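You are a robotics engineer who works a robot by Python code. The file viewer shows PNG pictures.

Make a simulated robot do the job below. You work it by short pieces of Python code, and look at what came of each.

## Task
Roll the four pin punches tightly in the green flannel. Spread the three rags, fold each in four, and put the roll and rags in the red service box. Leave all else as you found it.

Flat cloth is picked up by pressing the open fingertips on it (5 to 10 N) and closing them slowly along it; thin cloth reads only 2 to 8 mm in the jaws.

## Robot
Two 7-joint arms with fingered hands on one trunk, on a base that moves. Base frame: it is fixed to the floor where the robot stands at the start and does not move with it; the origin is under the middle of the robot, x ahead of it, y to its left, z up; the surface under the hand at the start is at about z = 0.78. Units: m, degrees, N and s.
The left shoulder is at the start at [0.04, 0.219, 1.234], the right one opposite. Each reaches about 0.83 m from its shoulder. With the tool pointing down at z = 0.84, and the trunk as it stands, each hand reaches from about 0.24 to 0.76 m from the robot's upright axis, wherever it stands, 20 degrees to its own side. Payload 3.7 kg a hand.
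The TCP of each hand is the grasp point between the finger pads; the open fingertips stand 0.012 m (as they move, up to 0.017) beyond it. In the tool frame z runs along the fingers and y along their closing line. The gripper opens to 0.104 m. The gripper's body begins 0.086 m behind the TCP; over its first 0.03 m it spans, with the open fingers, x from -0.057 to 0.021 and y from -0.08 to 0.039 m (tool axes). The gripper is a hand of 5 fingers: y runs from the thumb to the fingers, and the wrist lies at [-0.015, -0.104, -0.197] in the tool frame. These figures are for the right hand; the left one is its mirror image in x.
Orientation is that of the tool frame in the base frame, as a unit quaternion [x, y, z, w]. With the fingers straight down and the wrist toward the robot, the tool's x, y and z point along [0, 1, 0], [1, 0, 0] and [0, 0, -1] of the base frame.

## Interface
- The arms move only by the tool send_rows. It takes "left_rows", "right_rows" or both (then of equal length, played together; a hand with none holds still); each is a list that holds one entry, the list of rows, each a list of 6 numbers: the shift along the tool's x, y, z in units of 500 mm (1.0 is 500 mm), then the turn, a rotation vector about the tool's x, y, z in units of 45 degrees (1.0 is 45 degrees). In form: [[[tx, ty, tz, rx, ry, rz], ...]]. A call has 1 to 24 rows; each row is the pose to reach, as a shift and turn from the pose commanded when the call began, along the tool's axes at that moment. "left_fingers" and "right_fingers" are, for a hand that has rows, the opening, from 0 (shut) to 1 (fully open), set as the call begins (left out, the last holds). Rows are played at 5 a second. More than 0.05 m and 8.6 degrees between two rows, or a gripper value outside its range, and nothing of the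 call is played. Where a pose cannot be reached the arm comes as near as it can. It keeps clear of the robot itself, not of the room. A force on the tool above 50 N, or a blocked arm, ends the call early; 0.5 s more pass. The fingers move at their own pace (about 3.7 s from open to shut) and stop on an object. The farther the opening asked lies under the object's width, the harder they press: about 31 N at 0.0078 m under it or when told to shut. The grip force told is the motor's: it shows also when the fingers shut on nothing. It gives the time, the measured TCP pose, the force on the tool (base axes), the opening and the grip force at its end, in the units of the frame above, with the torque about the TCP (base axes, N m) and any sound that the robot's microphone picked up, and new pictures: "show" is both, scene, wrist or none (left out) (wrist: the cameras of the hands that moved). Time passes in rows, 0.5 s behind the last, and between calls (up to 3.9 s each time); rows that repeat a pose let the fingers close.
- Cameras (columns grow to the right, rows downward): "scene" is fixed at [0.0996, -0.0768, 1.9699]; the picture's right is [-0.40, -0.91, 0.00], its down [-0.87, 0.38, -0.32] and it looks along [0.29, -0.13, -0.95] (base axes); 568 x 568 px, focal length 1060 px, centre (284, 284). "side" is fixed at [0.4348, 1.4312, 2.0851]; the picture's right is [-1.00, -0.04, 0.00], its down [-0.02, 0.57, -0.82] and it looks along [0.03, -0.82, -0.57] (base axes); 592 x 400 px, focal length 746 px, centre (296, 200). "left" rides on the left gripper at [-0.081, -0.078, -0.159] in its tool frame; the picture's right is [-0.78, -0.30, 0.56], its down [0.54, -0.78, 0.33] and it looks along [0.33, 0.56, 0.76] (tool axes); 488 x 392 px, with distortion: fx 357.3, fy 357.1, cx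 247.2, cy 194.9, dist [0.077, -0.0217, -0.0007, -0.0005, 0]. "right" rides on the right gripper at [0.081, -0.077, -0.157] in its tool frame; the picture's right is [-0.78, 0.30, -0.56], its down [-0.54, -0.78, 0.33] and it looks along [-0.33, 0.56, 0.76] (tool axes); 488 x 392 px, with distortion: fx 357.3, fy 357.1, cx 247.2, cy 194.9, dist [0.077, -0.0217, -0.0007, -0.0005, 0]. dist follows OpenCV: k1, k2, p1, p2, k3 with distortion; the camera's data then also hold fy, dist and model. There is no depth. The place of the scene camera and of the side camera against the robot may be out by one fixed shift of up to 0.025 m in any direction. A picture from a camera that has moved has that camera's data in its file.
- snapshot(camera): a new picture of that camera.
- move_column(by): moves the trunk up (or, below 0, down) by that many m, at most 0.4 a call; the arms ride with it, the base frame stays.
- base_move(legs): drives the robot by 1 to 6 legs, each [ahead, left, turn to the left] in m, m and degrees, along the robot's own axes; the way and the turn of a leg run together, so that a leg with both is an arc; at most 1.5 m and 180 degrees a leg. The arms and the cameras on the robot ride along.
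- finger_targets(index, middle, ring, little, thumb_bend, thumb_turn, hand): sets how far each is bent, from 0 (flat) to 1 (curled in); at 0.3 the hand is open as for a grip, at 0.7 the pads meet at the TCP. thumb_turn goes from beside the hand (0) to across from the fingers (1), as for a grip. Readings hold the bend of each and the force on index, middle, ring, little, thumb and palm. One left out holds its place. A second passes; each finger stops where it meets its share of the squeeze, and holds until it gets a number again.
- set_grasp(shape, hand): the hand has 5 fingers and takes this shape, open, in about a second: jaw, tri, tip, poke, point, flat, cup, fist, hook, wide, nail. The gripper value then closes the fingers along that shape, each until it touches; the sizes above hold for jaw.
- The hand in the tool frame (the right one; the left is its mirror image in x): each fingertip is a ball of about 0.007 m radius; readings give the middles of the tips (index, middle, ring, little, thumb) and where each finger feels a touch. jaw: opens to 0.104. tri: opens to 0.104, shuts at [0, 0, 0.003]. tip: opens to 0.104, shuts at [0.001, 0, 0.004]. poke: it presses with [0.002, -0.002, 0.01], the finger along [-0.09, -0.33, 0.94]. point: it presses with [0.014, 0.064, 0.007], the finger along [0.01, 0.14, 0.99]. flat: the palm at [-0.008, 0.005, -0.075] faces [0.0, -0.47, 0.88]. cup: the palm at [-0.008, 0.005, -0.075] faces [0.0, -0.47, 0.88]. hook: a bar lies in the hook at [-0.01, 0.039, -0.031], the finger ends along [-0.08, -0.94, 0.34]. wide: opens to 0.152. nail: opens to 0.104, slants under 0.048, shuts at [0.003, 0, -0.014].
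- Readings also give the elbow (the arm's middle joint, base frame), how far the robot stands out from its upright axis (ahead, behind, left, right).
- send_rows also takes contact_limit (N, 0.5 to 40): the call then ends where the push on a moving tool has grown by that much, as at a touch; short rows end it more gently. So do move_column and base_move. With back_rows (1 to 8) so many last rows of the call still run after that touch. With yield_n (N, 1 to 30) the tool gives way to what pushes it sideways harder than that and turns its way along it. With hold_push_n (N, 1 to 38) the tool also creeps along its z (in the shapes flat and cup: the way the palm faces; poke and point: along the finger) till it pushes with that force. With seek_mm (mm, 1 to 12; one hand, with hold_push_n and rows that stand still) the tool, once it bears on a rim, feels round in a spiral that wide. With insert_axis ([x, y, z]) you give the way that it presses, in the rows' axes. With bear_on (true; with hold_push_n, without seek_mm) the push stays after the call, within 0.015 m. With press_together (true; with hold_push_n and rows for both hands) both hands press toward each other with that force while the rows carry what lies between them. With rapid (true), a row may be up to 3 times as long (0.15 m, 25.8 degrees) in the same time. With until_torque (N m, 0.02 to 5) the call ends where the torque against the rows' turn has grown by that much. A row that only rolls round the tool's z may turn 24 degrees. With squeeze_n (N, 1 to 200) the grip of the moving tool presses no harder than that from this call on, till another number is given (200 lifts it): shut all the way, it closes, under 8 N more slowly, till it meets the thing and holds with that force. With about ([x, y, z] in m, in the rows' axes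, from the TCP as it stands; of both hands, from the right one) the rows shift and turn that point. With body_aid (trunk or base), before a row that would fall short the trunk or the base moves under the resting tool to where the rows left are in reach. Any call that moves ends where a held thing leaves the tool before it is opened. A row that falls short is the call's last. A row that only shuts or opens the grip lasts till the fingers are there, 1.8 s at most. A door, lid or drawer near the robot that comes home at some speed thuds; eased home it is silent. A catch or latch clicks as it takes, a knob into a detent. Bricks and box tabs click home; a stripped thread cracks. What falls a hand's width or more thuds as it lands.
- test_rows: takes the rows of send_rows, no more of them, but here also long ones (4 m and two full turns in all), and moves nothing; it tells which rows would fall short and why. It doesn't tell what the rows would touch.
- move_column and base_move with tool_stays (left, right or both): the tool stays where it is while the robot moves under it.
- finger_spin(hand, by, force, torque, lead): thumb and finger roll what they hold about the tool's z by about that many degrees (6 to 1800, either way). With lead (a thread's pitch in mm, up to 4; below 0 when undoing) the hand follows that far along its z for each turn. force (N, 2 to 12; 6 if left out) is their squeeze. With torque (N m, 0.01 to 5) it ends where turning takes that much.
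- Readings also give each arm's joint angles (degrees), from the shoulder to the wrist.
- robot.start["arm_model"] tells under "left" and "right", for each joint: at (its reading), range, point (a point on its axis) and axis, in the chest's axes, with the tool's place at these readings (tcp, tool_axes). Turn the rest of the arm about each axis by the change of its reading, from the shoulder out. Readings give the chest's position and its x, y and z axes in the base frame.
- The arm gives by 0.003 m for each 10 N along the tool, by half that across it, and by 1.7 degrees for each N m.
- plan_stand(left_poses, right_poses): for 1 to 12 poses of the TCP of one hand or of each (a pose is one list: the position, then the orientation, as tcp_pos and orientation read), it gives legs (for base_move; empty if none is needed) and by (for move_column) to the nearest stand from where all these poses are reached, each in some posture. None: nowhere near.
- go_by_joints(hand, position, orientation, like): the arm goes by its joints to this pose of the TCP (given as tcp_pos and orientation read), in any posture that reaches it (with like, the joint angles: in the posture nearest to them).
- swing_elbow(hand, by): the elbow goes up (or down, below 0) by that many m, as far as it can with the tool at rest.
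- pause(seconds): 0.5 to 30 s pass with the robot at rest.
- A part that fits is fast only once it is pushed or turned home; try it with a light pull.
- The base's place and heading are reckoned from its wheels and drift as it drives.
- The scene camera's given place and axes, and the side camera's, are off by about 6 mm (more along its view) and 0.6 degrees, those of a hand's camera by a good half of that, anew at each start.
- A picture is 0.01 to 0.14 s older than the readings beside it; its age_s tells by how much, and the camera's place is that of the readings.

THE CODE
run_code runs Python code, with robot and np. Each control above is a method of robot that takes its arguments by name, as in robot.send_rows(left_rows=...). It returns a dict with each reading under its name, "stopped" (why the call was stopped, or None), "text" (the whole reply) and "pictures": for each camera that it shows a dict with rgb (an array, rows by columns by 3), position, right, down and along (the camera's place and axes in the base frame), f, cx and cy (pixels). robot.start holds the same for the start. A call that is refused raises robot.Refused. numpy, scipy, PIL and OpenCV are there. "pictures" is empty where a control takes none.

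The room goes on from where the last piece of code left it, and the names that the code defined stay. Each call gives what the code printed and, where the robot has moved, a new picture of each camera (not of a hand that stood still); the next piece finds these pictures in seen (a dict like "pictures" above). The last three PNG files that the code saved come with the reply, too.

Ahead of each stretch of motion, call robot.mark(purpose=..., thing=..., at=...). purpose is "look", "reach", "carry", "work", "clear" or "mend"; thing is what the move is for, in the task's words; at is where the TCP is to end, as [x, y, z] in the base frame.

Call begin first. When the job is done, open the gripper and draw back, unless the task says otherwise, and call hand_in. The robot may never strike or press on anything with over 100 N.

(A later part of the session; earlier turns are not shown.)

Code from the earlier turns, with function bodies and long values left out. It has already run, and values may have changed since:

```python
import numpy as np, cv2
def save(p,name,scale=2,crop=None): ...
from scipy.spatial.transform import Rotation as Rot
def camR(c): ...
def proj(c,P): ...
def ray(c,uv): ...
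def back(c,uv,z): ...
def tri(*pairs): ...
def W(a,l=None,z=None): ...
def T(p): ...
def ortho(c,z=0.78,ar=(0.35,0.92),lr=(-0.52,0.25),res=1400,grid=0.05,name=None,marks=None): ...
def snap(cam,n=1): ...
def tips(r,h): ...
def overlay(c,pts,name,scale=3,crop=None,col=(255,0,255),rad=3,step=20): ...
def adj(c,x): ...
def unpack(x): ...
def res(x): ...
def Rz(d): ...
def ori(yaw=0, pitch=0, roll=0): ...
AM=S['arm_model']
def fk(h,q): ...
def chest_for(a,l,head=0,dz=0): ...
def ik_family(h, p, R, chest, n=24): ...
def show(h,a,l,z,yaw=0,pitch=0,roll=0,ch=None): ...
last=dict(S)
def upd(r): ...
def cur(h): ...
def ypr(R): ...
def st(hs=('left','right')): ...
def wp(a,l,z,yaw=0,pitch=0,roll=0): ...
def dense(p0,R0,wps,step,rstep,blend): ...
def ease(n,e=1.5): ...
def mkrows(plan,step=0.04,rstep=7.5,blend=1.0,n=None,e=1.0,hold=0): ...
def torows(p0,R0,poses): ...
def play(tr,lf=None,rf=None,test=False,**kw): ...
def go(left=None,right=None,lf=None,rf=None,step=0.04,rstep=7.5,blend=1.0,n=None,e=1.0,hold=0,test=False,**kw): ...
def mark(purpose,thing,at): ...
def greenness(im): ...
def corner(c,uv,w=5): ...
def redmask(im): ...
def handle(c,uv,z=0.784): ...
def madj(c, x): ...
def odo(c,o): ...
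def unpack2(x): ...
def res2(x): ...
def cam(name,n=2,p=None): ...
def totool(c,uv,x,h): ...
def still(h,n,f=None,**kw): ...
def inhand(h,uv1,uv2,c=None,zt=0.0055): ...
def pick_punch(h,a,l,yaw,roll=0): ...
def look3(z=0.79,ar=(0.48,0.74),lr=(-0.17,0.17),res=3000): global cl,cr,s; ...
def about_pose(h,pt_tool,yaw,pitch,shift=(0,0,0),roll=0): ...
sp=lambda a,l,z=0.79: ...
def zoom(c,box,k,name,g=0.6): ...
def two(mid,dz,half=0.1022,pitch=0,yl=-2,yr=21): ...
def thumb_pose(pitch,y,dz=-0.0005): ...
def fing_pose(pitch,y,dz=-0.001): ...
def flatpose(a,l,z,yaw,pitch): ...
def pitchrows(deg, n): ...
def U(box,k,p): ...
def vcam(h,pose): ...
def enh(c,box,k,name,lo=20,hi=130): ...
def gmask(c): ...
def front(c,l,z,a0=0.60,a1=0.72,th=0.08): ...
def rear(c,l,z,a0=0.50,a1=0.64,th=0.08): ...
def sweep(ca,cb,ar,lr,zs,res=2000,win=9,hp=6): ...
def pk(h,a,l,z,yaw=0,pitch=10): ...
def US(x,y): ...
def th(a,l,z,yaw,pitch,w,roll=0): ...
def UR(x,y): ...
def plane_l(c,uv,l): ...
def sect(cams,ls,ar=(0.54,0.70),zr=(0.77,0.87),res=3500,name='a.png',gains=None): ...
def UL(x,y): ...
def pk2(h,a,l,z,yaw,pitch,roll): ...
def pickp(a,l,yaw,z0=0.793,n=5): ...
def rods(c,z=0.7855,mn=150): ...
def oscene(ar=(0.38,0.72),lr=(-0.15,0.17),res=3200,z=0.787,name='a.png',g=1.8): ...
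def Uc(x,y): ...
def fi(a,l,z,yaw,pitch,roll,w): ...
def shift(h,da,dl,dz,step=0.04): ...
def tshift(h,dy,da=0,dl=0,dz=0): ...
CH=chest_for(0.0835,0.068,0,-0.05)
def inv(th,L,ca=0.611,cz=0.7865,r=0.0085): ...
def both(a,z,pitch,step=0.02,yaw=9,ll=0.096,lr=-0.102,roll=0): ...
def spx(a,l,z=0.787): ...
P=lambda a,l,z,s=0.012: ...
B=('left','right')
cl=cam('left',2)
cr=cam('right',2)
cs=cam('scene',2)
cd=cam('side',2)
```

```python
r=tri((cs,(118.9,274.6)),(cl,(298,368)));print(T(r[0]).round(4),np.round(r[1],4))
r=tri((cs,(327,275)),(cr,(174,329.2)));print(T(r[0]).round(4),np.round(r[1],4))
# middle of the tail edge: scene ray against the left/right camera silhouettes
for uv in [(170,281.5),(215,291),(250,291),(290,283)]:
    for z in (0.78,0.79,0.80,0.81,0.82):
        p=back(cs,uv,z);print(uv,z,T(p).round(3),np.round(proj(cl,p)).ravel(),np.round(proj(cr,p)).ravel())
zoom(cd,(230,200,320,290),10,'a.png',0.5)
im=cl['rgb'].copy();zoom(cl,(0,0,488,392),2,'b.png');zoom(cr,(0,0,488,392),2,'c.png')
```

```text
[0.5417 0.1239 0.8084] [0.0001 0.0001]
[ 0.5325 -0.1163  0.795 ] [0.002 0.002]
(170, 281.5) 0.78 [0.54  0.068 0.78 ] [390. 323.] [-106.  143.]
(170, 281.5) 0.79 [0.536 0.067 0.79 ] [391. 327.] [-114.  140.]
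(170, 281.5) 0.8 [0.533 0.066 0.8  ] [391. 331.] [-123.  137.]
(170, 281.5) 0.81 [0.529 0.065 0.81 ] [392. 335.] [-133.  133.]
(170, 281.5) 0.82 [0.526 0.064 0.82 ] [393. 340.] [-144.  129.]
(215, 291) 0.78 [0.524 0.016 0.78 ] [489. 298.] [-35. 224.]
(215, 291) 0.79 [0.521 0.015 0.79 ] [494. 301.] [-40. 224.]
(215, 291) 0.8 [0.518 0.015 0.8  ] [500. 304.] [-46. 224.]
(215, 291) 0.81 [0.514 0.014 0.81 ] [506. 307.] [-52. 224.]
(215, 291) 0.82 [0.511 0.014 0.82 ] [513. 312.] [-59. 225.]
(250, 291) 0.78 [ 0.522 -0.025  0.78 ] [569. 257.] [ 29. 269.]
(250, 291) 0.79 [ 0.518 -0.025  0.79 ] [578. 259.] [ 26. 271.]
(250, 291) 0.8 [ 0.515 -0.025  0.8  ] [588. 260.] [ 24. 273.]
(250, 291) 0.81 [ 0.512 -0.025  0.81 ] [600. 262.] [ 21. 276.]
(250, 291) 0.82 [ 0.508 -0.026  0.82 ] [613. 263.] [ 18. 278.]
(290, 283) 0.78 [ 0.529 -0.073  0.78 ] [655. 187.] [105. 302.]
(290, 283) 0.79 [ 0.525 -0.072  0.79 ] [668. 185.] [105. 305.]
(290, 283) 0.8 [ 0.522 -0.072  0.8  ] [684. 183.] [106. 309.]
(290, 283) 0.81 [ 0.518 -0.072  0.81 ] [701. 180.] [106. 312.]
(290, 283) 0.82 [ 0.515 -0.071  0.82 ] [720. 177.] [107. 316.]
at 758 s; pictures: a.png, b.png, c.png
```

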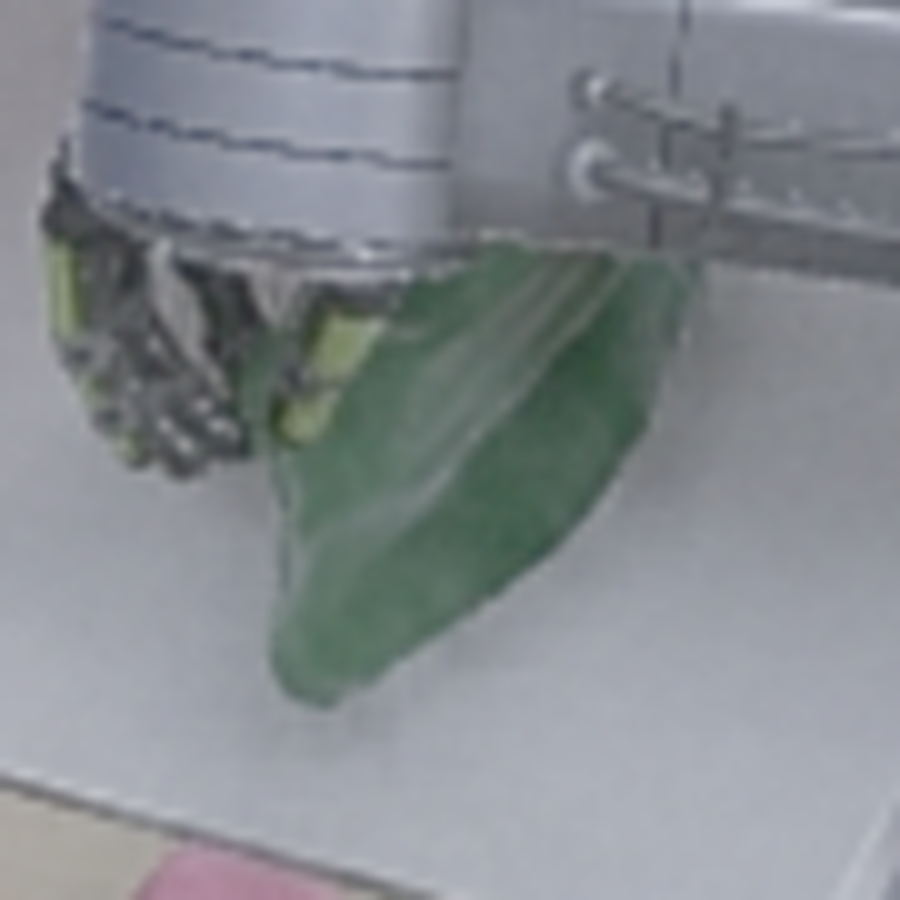

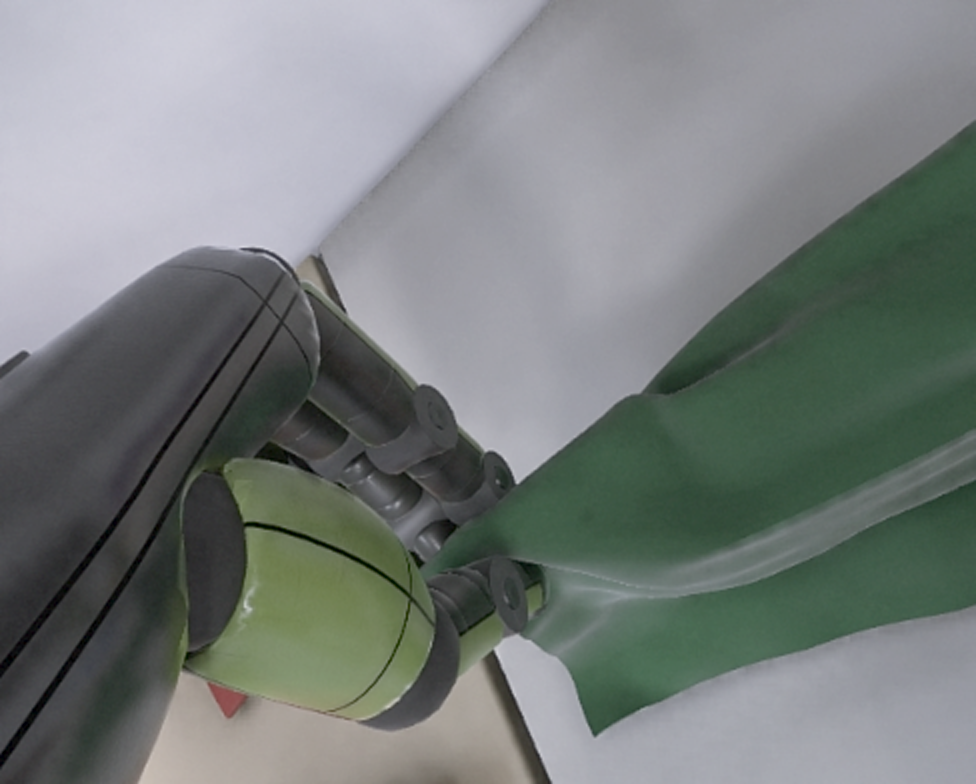

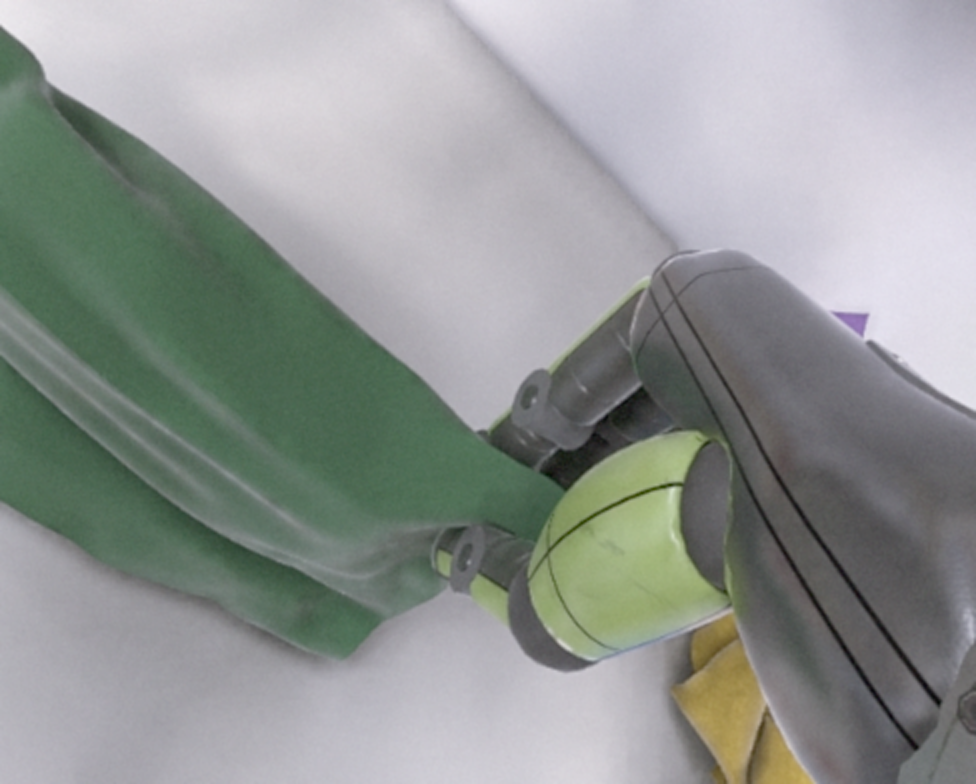

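```python
def rws(h,offs):
    p,R=cur(h);return [[list(R.T@(W(*o)-W(0,0,0))/0.5)+[0,0,0] for o in offs]]
mark('work','roll of green flannel',[0.50,0.096,0.832])
offs=[(0,0,0.006),(0,0,0.012),(0,0,0.014),(0,0,0.014),(0.05,0,0.014),(-0.025,0,-0.030),(-0.06,0,-0.036),(-0.075,0,-0.037),(-0.08,0,-0.037),(-0.08,0,-0.037),(-0.08,0,-0.037)]
t=robot.test_rows(left_rows=rws('left',offs),right_rows=rws('right',offs));print(t['text'][:300])
upd(robot.send_rows(left_rows=rws('left',offs),right_rows=rws('right',offs),rapid=True))
st()
cl=cam('left',2);cr=cam('right',2);cs=cam('scene',2);cd=cam('side',2)
enh(cl,(120,30,488,392),2.5,'b.png',5,130)
enh(cr,(0,30,370,392),2.5,'c.png',10,170)
zoom(cs,(90,230,370,380),3.5,'a.png',0.5)
```

```text
every row is in reach
left fingertips at the last pose, as now bent (base frame): [[0.502, -0.09, 0.833], [0.508, -0.073, 0.833], [0.518, -0.06, 0.835], [0.526, -0.047, 0.848], [0.491, -0.078, 0.835]]
right fingertips at the last pose, as now bent (base frame): [[0.425, -0.259, 0.828], [0.416, -0.27
left tcp [0.5016 0.0955 0.8356] ypr [-8.   0.1 -0.2] F [-0.4 -2.6 -2.4] w 0.0 gf 25.9 ff [0.1, 0.0, 0.1, 0.0, 0.0, 0.0] elbow [0.426 0.377 1.184] q [91.9, 18.8, -123.5, 116.6, 35.0, -67.9, 111.2]
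right tcp [ 0.4865 -0.1028  0.8317] ypr [ 8.  -0.3 -0. ] F [-0.1  2.2 -1.8] w 0.0 gf 25.6 ff [0.0, 0.0, 0.0, 0.0, 0.0, 0.1] elbow [ 0.188 -0.322  0.925] q [9.8, 34.6, -28.6, 128.3, 16.5, -84.5, 35.1]
   t 760.3 stopped None
at 760 s; pictures: scene, right, left, side, b.png, c.png, a.png
```

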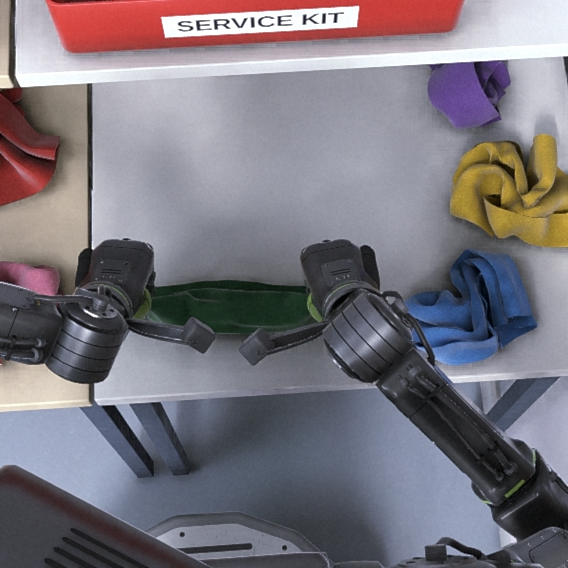

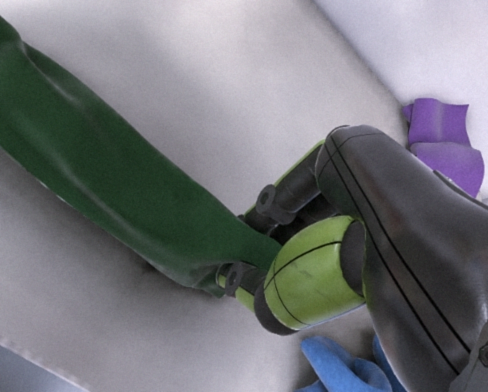

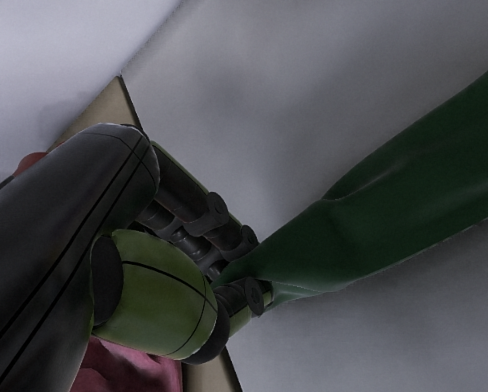

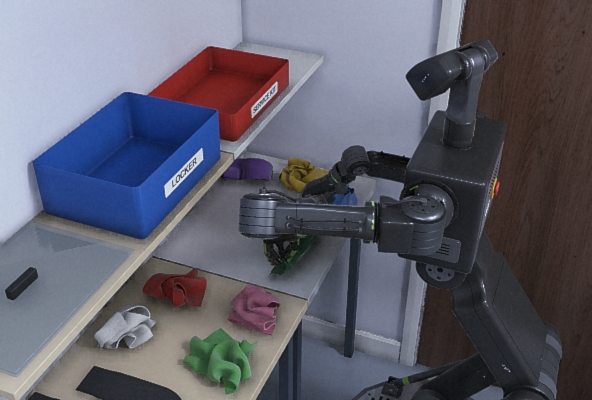

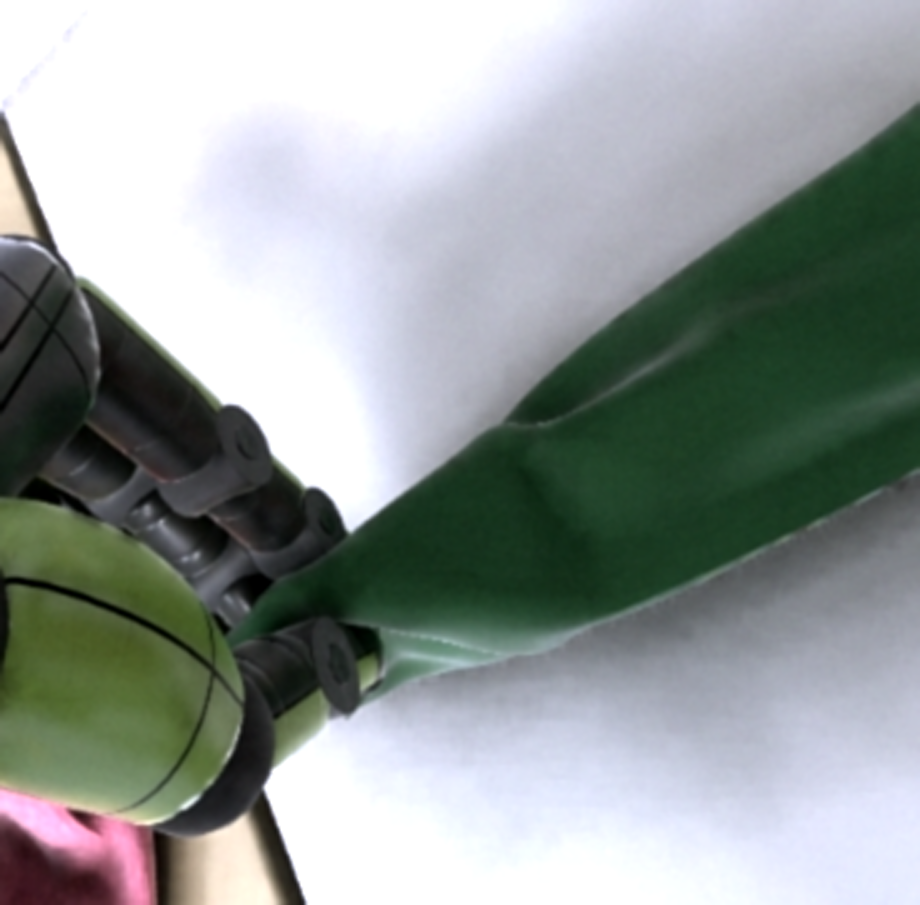

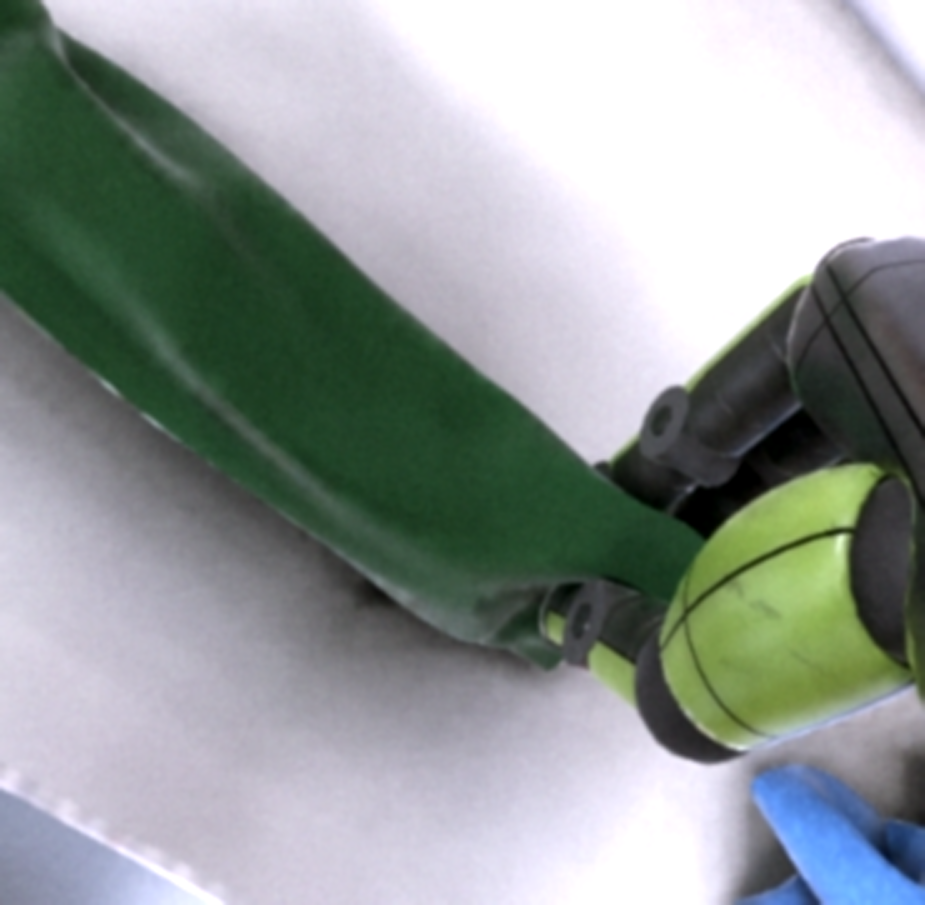

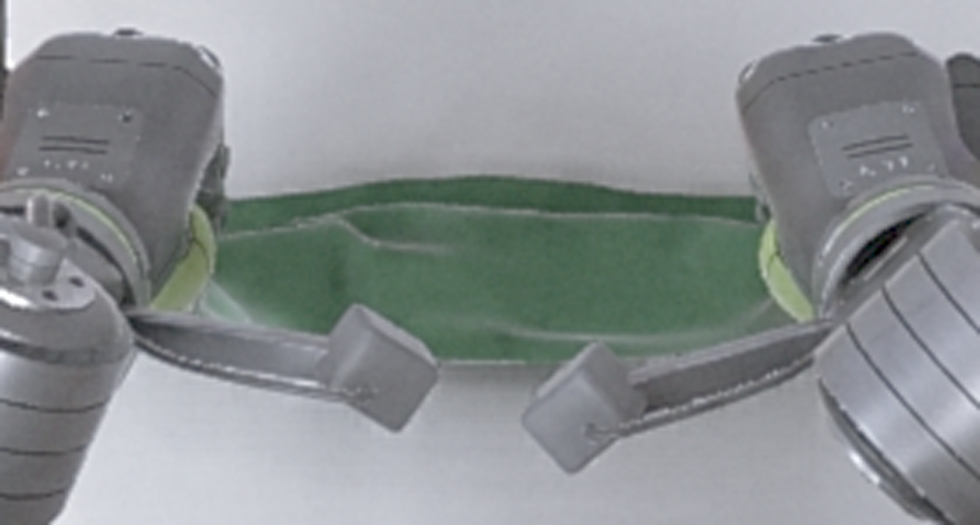

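```python
def rotl(h,deg,da=0,dl=0,dz=0,pivot=(0,0,0)):
    # turn about the bench's l axis; deg>0: top goes ahead (pitch falls)
    p,R=cur(h);ax=W(0,1,0)-W(0,0,0);Q=Rot.from_rotvec(ax*np.radians(deg)).as_matrix()
    c=p+W(*pivot)-W(0,0,0)
    return (c+Q@(p-c)+W(da,dl,dz)-W(0,0,0),Q@R)
print(AM['right']['range'])
for d in (45,70,90):
    for h in B:
        p,R=rotl(h,d,0.0,0.0,0.0);print(h,d,ypr(R))
        for o in ik_family(h,p,R,CH): print('    ',*o)
```

```text
[[-66.0, 170.0], [-23.0, 147.0], [-147.0, 147.0], [2.0, 144.0], [-164.0, 164.0], [-115.0, 115.0], [-172.0, 172.0]]
left 45 [-11.2 -44.3  -8.1]
     30 [  43.    5.  -40.   80.   41. -113.   38.] [0.35  0.301 0.962] [0.569 0.126 1.047]
     45 [  49.   11.  -53.   80.   54. -105.   46.] [0.37  0.333 0.989] [0.569 0.126 1.047]
     60 [ 58.  16. -66.  80.  66. -97.  51.] [0.389 0.357 1.025] [0.569 0.126 1.047]
     75 [ 67.  18. -81.  80.  78. -87.  54.] [0.407 0.37  1.067] [0.569 0.126 1.047]
     90 [ 77.  19. -96.  80.  89. -77.  55.] [0.421 0.371 1.111] [0.569 0.126 1.047]
right 45 [ 11.2 -44.8   7.9]
     45 [  39.   27.  -38.   91.   54. -111.   33.] [ 0.316 -0.286  0.972] [ 0.555 -0.132  1.042]
     60 [  47.   35.  -53.   91.   66. -101.   38.] [ 0.33  -0.318  1.012] [ 0.555 -0.132  1.042]
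     75 [ 59.  39. -71.  91.  76. -91.  42.] [ 0.347 -0.337  1.058] [ 0.555 -0.132  1.042]
     90 [ 72.  41. -91.  91.  86. -80.  44.] [ 0.363 -0.344  1.108] [ 0.555 -0.132  1.042]
left 70 [-22.2 -68.4 -21. ]
     45 [  58.   -0.  -52.   42.   65. -112.   32.] [0.398 0.271 1.026] [0.652 0.126 0.998]
     60 [  62.    2.  -67.   42.   80. -107.   34.] [0.408 0.283 1.044] [0.652 0.126 0.998]
     75 [  67.    4.  -81.   42.   94. -101.   34.] [0.418 0.29  1.065] [0.652 0.126 0.998]
     90 [ 72.   4. -95.  42. 108. -96.  33.] [0.426 0.29  1.087] [0.652 0.126 0.998]
right 70 [ 22.6 -68.8  21.1]
     60 [  55.   23.  -58.   59.   76. -113.   27.] [ 0.374 -0.257  1.022] [ 0.638 -0.132  0.994]
     75 [  62.   26.  -74.   59.   89. -106.   29.] [ 0.386 -0.27   1.052] [ 0.638 -0.132  0.994]
     90 [ 70.  27. -91.  59. 102. -98.  28.] [ 0.398 -0.274  1.084] [ 0.638 -0.132  0.994]
left 90 [-89.  -82.  -89.2]
right 90 [ 92.3 -82.   92.3]
at 760 s; pictures: none, as the robot has not moved
```

```python
mark('work','roll of green flannel',[0.50,0.096,0.832])
pl=[rotl('left',d,0,0,-0.004*d/40) for d in (20,40)];pr=[rotl('right',d,0,0,-0.004*d/40) for d in (20,40)]
go(left=pl,right=pr,rstep=4,test=True)
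go(left=pl,right=pr,rstep=4,hold=2)
st()
cl=cam('left',2);cr=cam('right',2);cs=cam('scene',2);cd=cam('side',2)
enh(cl,(120,30,488,392),2.5,'b.png',5,130)
enh(cr,(0,30,370,392),2.5,'c.png',10,170)
zoom(cs,(90,230,370,380),3.5,'a.png',0.5)
```

```text
['every row is in reach', 'left fingertips at the last pose, as now bent (base frame): [[0.5, -0.089, 0.829], [0.506, -0.072, 0.83], [0.516, -0.059, 0.829], [0.532, -0.049, 0.837], [0.493, -0.079, 0.84]]', 'right fingertips at the last pose, as now bent (base frame): [[0.422, -0.258, 0.824], [0.415, -0.276, 0.827], [0.414, -0.291, 0.826], [0.42, -0.31, 0.832], [0.411, -0.262, 0.835]]']
left tcp [0.5018 0.0958 0.832 ] ypr [-10.1 -39.5  -6.5] F [-1.  -2.7 -1.8] w 0.0 gf 25.4 ff [0.1, 0.0, 0.1, 0.0, 0.0, 0.0] elbow [0.43  0.364 1.176] q [89.7, 16.5, -115.5, 85.2, 97.2, -61.3, 59.4]
right tcp [ 0.4868 -0.1023  0.8281] ypr [ 10.2 -39.8   6.3] F [ 0.1  2.7 -1.5] w 0.0 gf 26.2 ff [0.0, 0.0, 0.0, 0.1, 0.1, 0.0] elbow [ 0.302 -0.287  0.96 ] q [34.7, 27.9, -34.7, 97.4, 48.8, -109.8, 32.6]
   t 763.2 stopped None
at 763 s; pictures: scene, right, left, side, b.png, c.png, a.png
```

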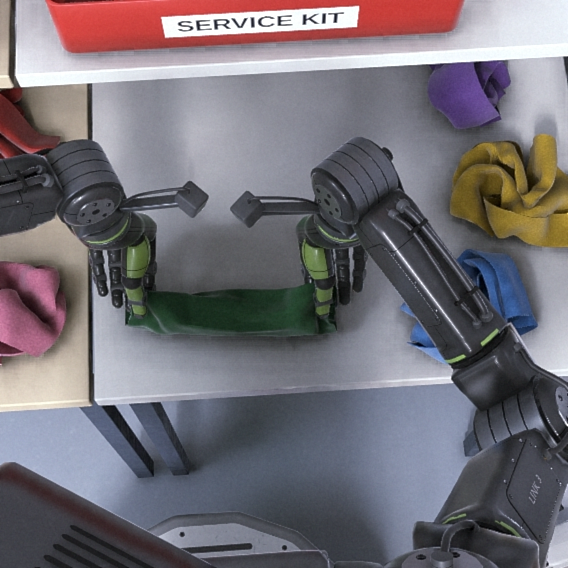

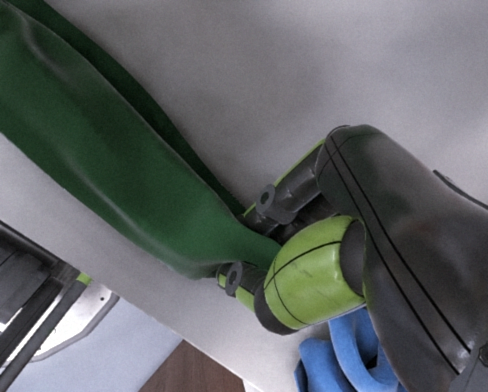

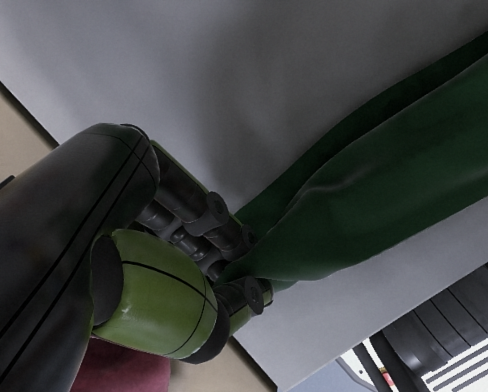

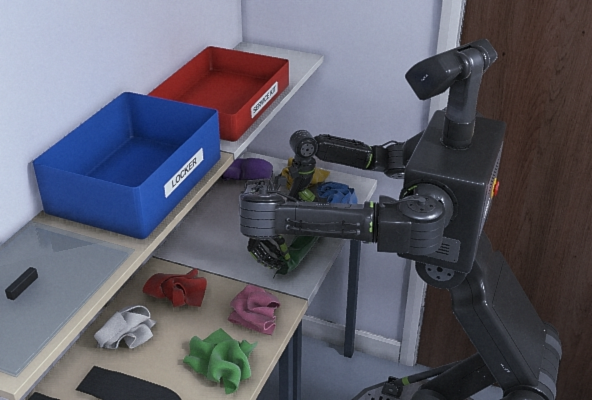

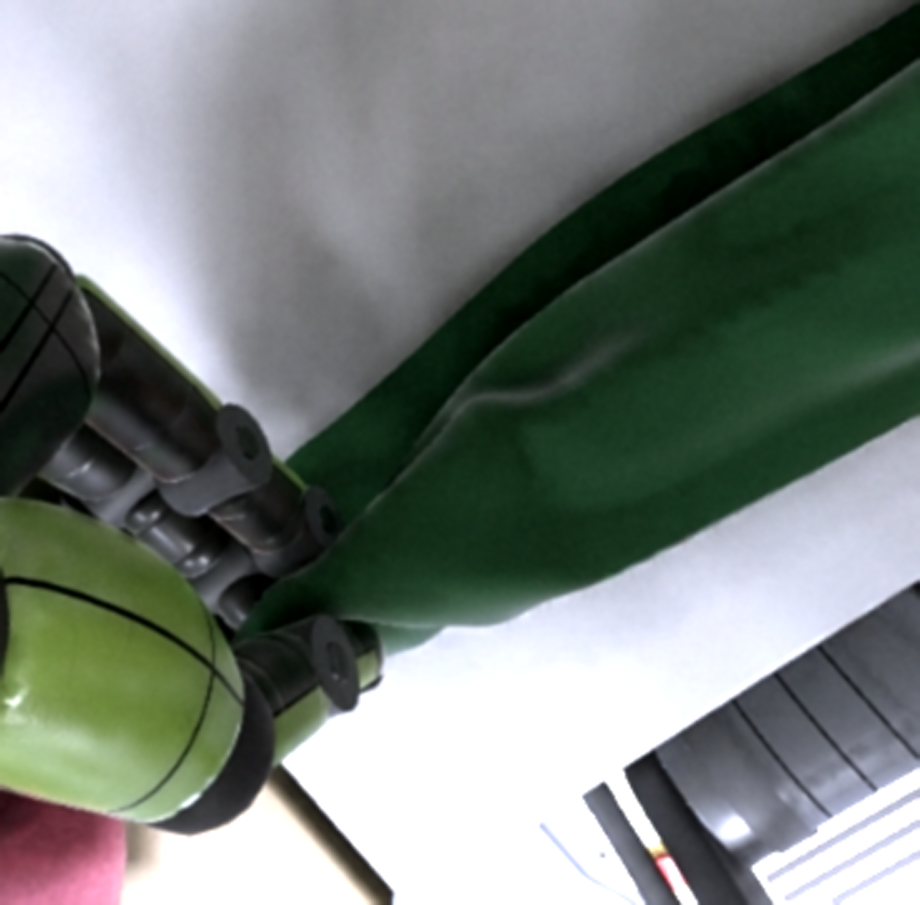

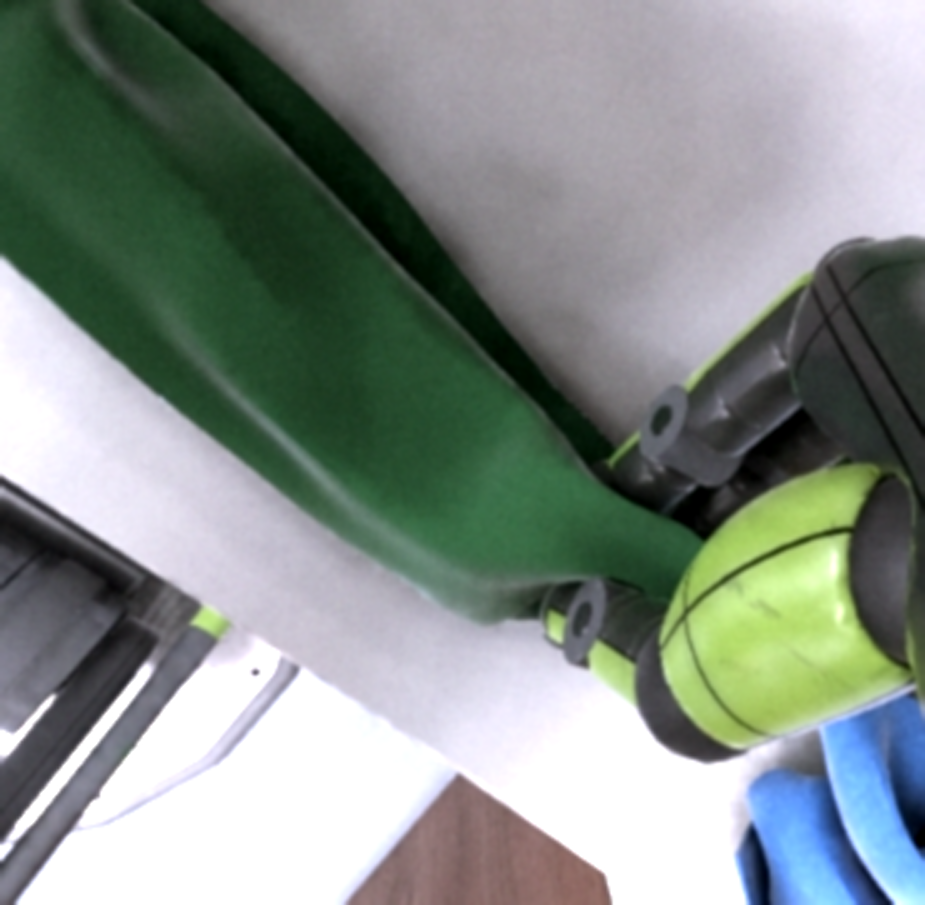

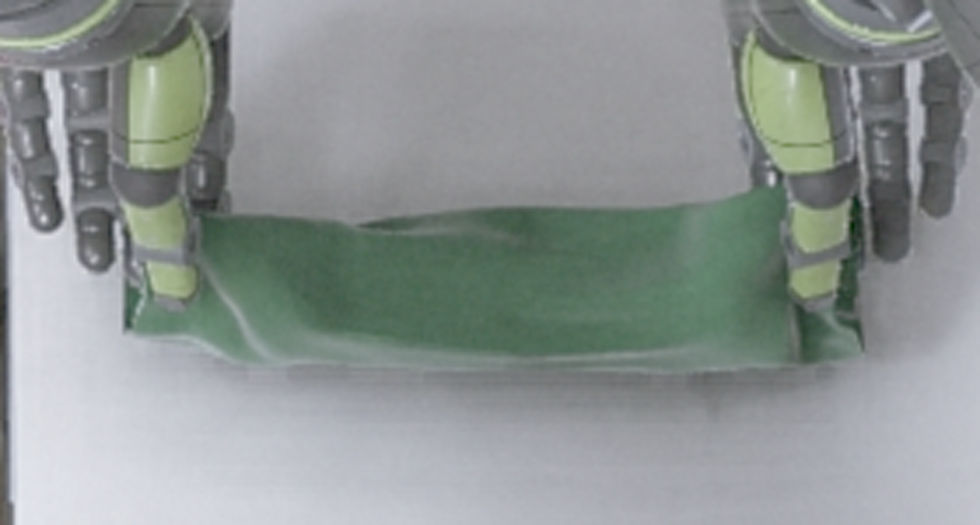

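```python
for tot,da in ((32,0.0),(38,-0.01),(45,-0.02)):
    pl=[rotl('left',tot*f,da*f,0,0.0) for f in (0.5,1)];pr=[rotl('right',tot*f,da*f,0,0.0) for f in (0.5,1)]
    print(tot,da);go(left=pl,right=pr,rstep=4,test=True)
print(last['base_reach'] if 'base_reach' in last else [k for k in last.keys()])
```

```text
32 0.0
['every row is in reach', 'left fingertips at the last pose, as now bent (base frame): [[0.499, -0.089, 0.831], [0.506, -0.072, 0.832], [0.514, -0.058, 0.829], [0.532, -0.049, 0.829], [0.499, -0.081, 0.845]]', 'right fingertips at the last pose, as now bent (base frame): [[0.421, -0.257, 0.826], [0.415, -0.276, 0.829], [0.413, -0.291, 0.826], [0.42, -0.31, 0.824], [0.416, -0.264, 0.84]]']
38 -0.01
['every row is in reach', 'left fingertips at the last pose, as now bent (base frame): [[0.489, -0.085, 0.832], [0.496, -0.068, 0.832], [0.504, -0.055, 0.829], [0.522, -0.046, 0.827], [0.491, -0.078, 0.846]]', 'right fingertips at the last pose, as now bent (base frame): [[0.411, -0.254, 0.826], [0.406, -0.273, 0.829], [0.403, -0.287, 0.825], [0.41, -0.306, 0.823], [0.407, -0.261, 0.84]]']
45 -0.02
['every row is in reach', 'left fingertips at the last pose, as now bent (base frame): [[0.48, -0.082, 0.832], [0.487, -0.065, 0.833], [0.495, -0.051, 0.829], [0.512, -0.042, 0.826], [0.483, -0.075, 0.846]]', 'right fingertips at the last pose, as now bent (base frame): [[0.402, -0.25, 0.827], [0.397, -0.269, 0.829], [0.394, -0.284, 0.825], [0.4, -0.303, 0.821], [0.4, -0.258, 0.841]]']
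['stopped', 'text', 'clock', 'left_tcp_pos', 'left_orientation', 'left_force', 'left_torque', 'left_grip_width', 'left_grasp_force', 'left_shape', 'left_bend', 'left_finger forces', 'left_fingertips', 'left_joint angles', 'left_elbow', 'right_tcp_pos', 'right_orientation', 'right_force', 'right_torque', 'right_grip_width', 'right_grasp_force', 'right_shape', 'right_bend', 'right_finger forces', 'right_fingertips', 'right_joint angles', 'right_elbow', 'trunk travel left (down, up)', 'robot x, y, heading', 'stands out', 'chest position', 'chest axes', 'pictures', 'arm_model', "left joints allow a turn about the tool's z of", "right joints allow a turn about the tool's z of", 'right_touch', 'stopped in row 8 (right hand)', 'left_mean force', 'right_mean force', 'left_touch', 'stopped in row 9 (left hand)', 'stopped in row 4 (left hand)', 'stopped in row 7 (left hand)', 'stopped in row 5 (left hand)', 'stopped in row 6 (right hand)', 'stopped in row 13 (right hand)', 'stopped in row 9 (right hand)', 'stopped in row 4 (right hand)', 'stopped in row 8 (left hand)', 'stopped in row 3 (right hand)', 'stopped in row 7 (right hand)', 'right hand out of reach, approached as far as the arm can', 'left_still pressing with']
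at 763 s; pictures: scene, side
```

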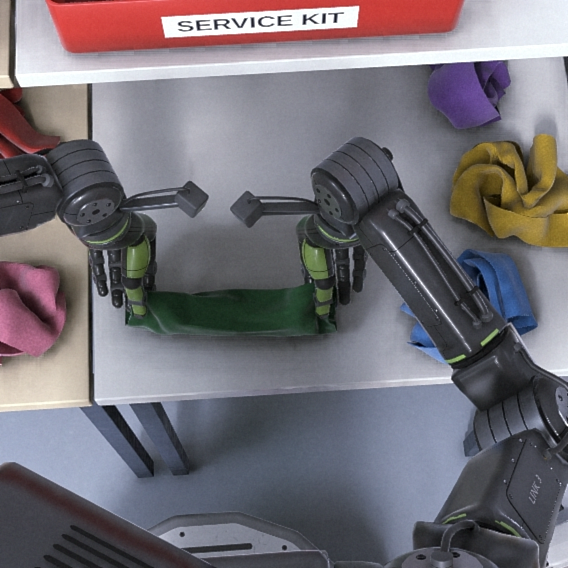

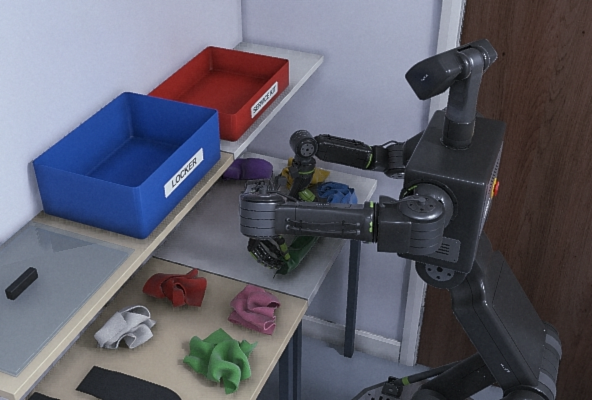

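```python
pl=[rotl('left',38*f,-0.008*f,0,0.001*f) for f in (0.5,1)];pr=[rotl('right',38*f,-0.008*f,0,0.001*f) for f in (0.5,1)]
go(left=pl,right=pr,rstep=4,hold=3)
st();print(last['stands out'])
cl=cam('left',2);cr=cam('right',2);cs=cam('scene',2);cd=cam('side',2)
enh(cl,(120,0,488,362),2.5,'b.png',5,130)
enh(cr,(0,0,370,362),2.5,'c.png',10,170)
zoom(cs,(90,230,370,380),3.5,'a.png',0.5)
```

```text
left tcp [0.4961 0.0945 0.833 ] ypr [-32.8 -75.8 -32.3] F [-1.5 -2.6 -1.9] w 0.0 gf 25.9 ff [0.0, 0.0, 0.0, 0.0, 0.0, 0.0] elbow [0.419 0.245 1.085] q [72.6, -4.9, -107.6, 24.3, 121.5, -101.4, 23.5]
right tcp [ 0.4796 -0.103   0.8286] ypr [ 34.8 -75.4  33.8] F [ 0.3  2.3 -1.7] w 0.0 gf 25.7 ff [0.0, 0.0, 0.1, 0.0, 0.0, 0.0] elbow [ 0.382 -0.243  1.024] q [56.2, 20.6, -61.3, 51.9, 80.0, -115.9, 25.1]
   t 766.1 stopped None
[0.65, 0.33, 0.28, 0.39]
at 767 s; pictures: scene, right, left, side, b.png, c.png, a.png
```

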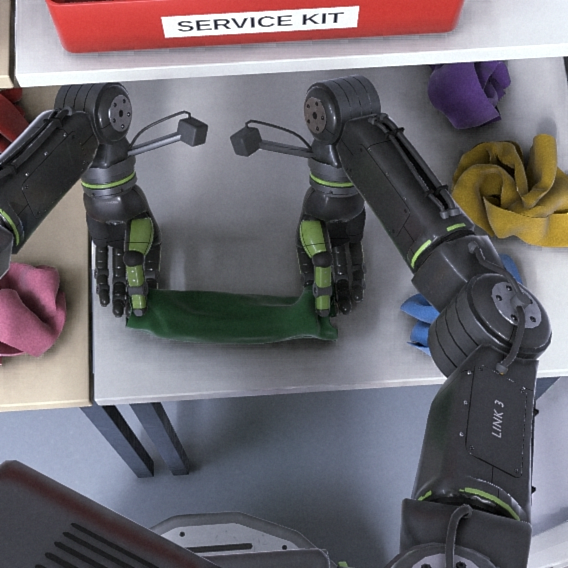

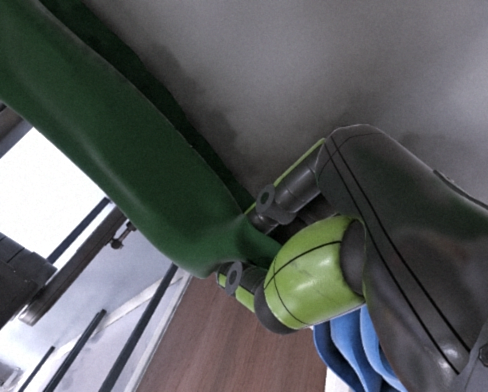

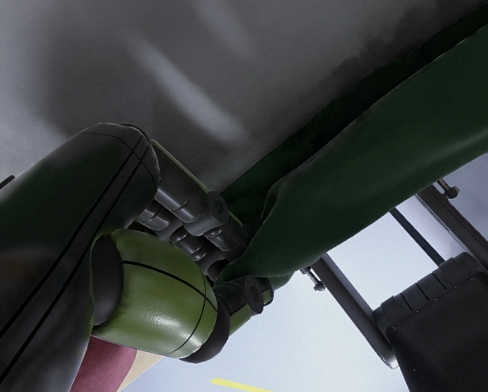

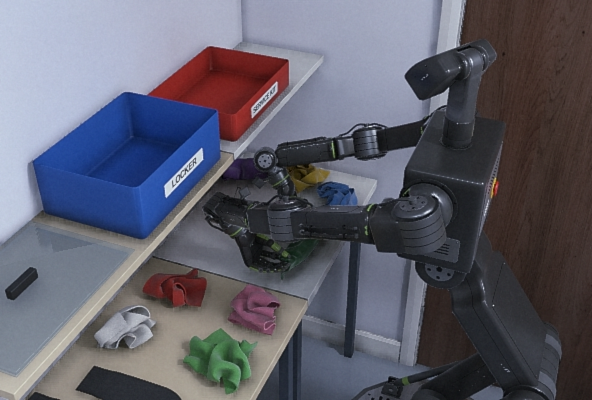

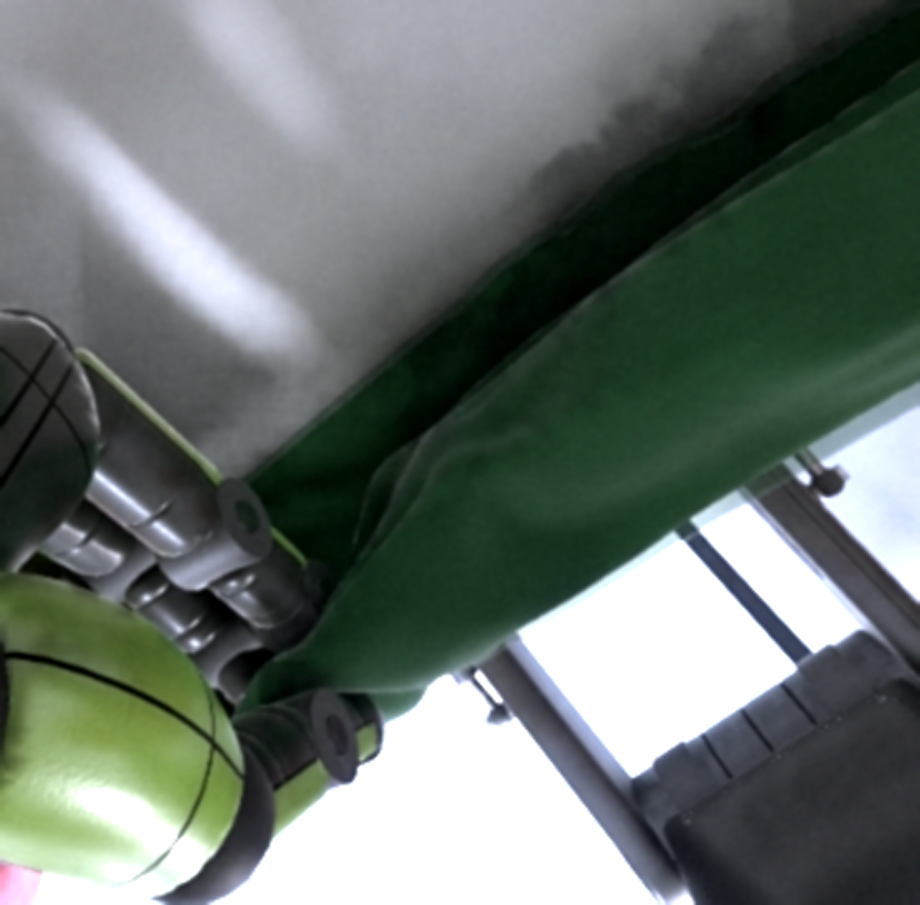

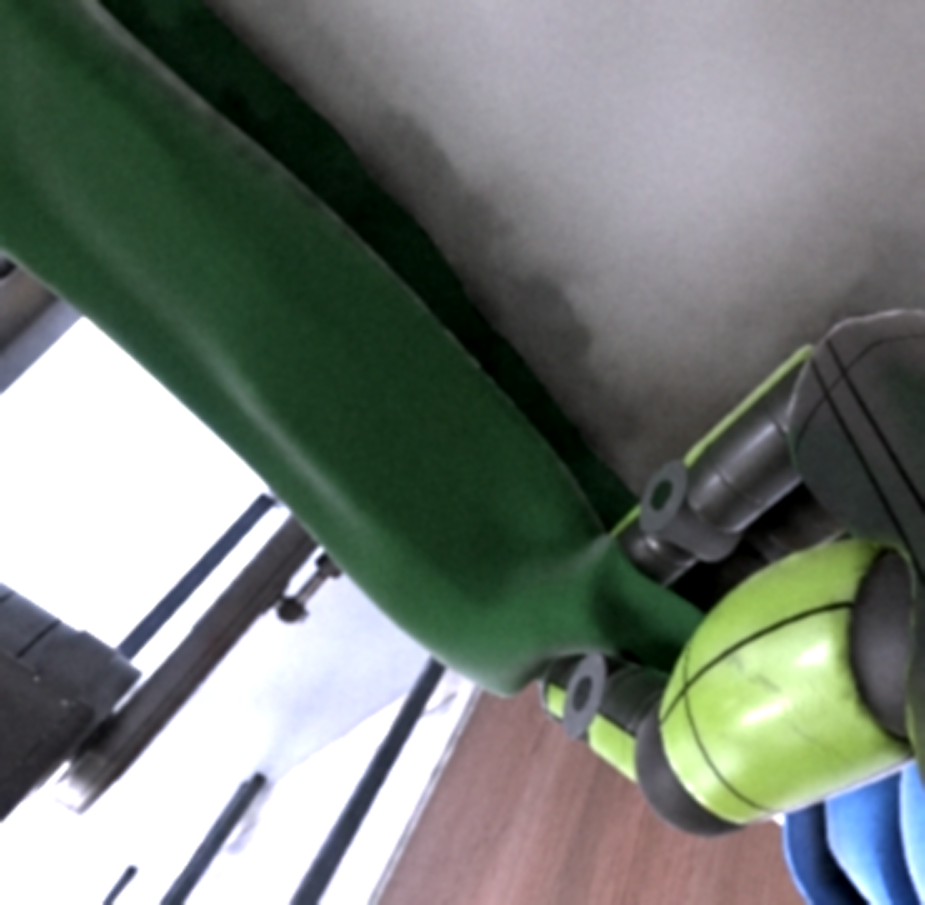

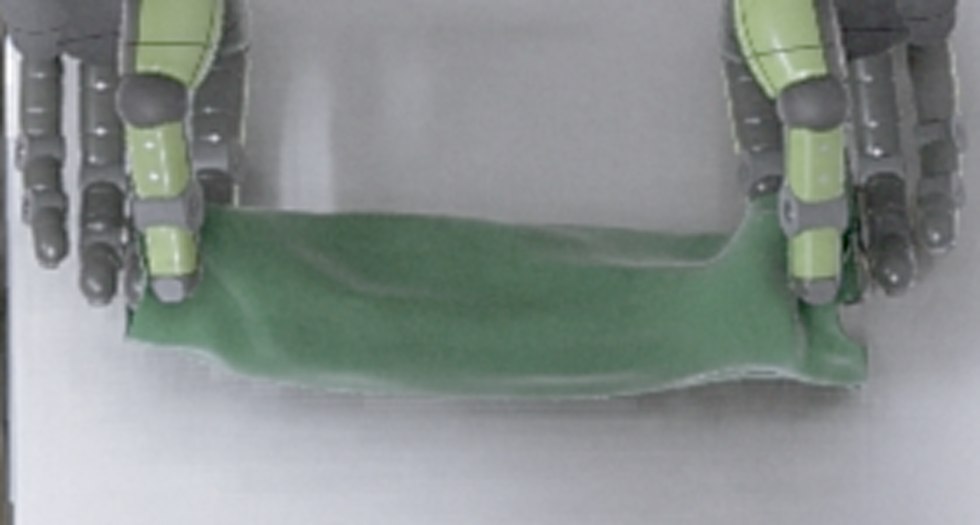

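```python
for uv in [(250,480),(450,310),(650,155),(900,10)]:
    print('L',T(back(cl,(120+uv[0]/2.5,uv[1]/2.5),0.780)).round(3))
for uv in [(210,0),(330,130),(460,280),(630,490)]:
    print('R',T(back(cr,(uv[0]/2.5,uv[1]/2.5),0.780)).round(3))
sect([cs,cl,cr],[0.03,-0.02],ar=(0.43,0.54),zr=(0.77,0.87),res=3000,name='a.png')
```

```text
L [0.502 0.091 0.78 ]
L [0.5   0.028 0.78 ]
L [ 0.496 -0.024  0.78 ]
L [ 0.481 -0.077  0.78 ]
R [0.499 0.038 0.78 ]
R [0.496 0.007 0.78 ]
R [ 0.489 -0.032  0.78 ]
R [ 0.475 -0.098  0.78 ]
at 767 s; pictures: a.png
```

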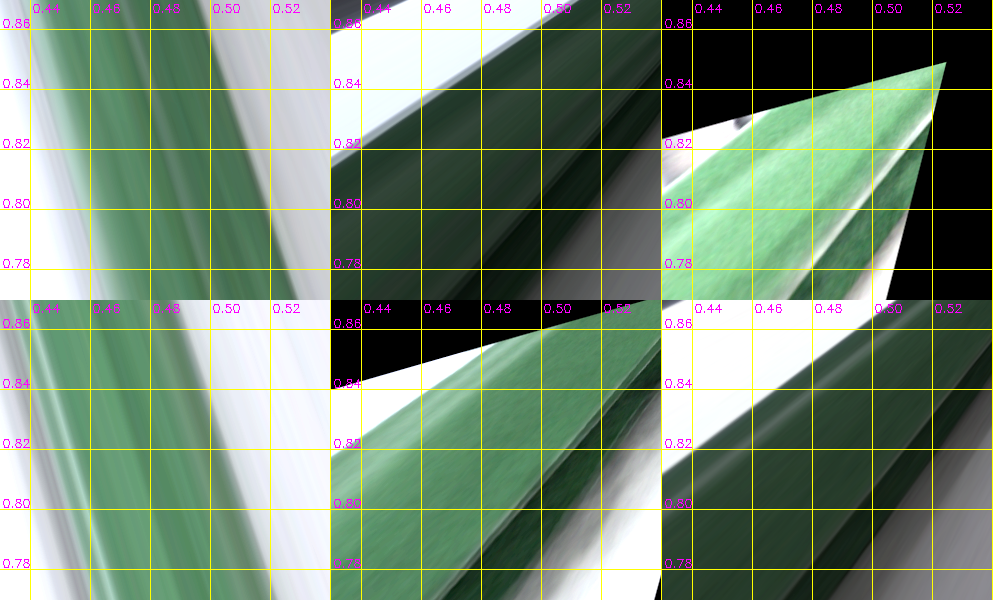

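```python
mark('carry','roll of green flannel',[0.48,0.092,0.82])
go(left=[shift('left',-0.012,0,-0.004,0.005),shift('left',-0.02,-0.003,-0.011,0.004)],right=[shift('right',-0.012,0,-0.004,0.005),shift('right',-0.02,0.003,-0.011,0.004)],hold=3,contact_limit=8)
st()
cl=cam('left',2);cr=cam('right',2);cs=cam('scene',2)
enh(cl,(120,0,488,362),2.5,'b.png',3,100)
enh(cr,(0,0,370,362),2.5,'c.png',5,120)
zoom(cs,(90,230,370,380),3.5,'a.png',0.5)
```

```text
left tcp [0.4747 0.0923 0.8225] ypr [-32.8 -75.8 -32.3] F [-1.3 -1.7 -1.9] w 0.0 gf 26.0 ff [0.0, 0.0, 0.1, 0.1, 0.0, 0.0] elbow [0.419 0.275 1.078] q [70.9, 0.9, -102.0, 37.3, 116.3, -97.9, 30.5]
right tcp [ 0.4594 -0.1     0.8176] ypr [ 34.7 -75.5  33.7] F [ 0.4  1.2 -1.7] w 0.0 gf 25.4 ff [0.1, 0.0, 0.1, 0.0, 0.0, 0.0] elbow [ 0.382 -0.267  1.042] q [59.9, 25.4, -77.0, 58.3, 93.6, -107.3, 28.9]
   t 769.7 stopped None
at 770 s; pictures: scene, right, left, side, b.png, c.png, a.png
```

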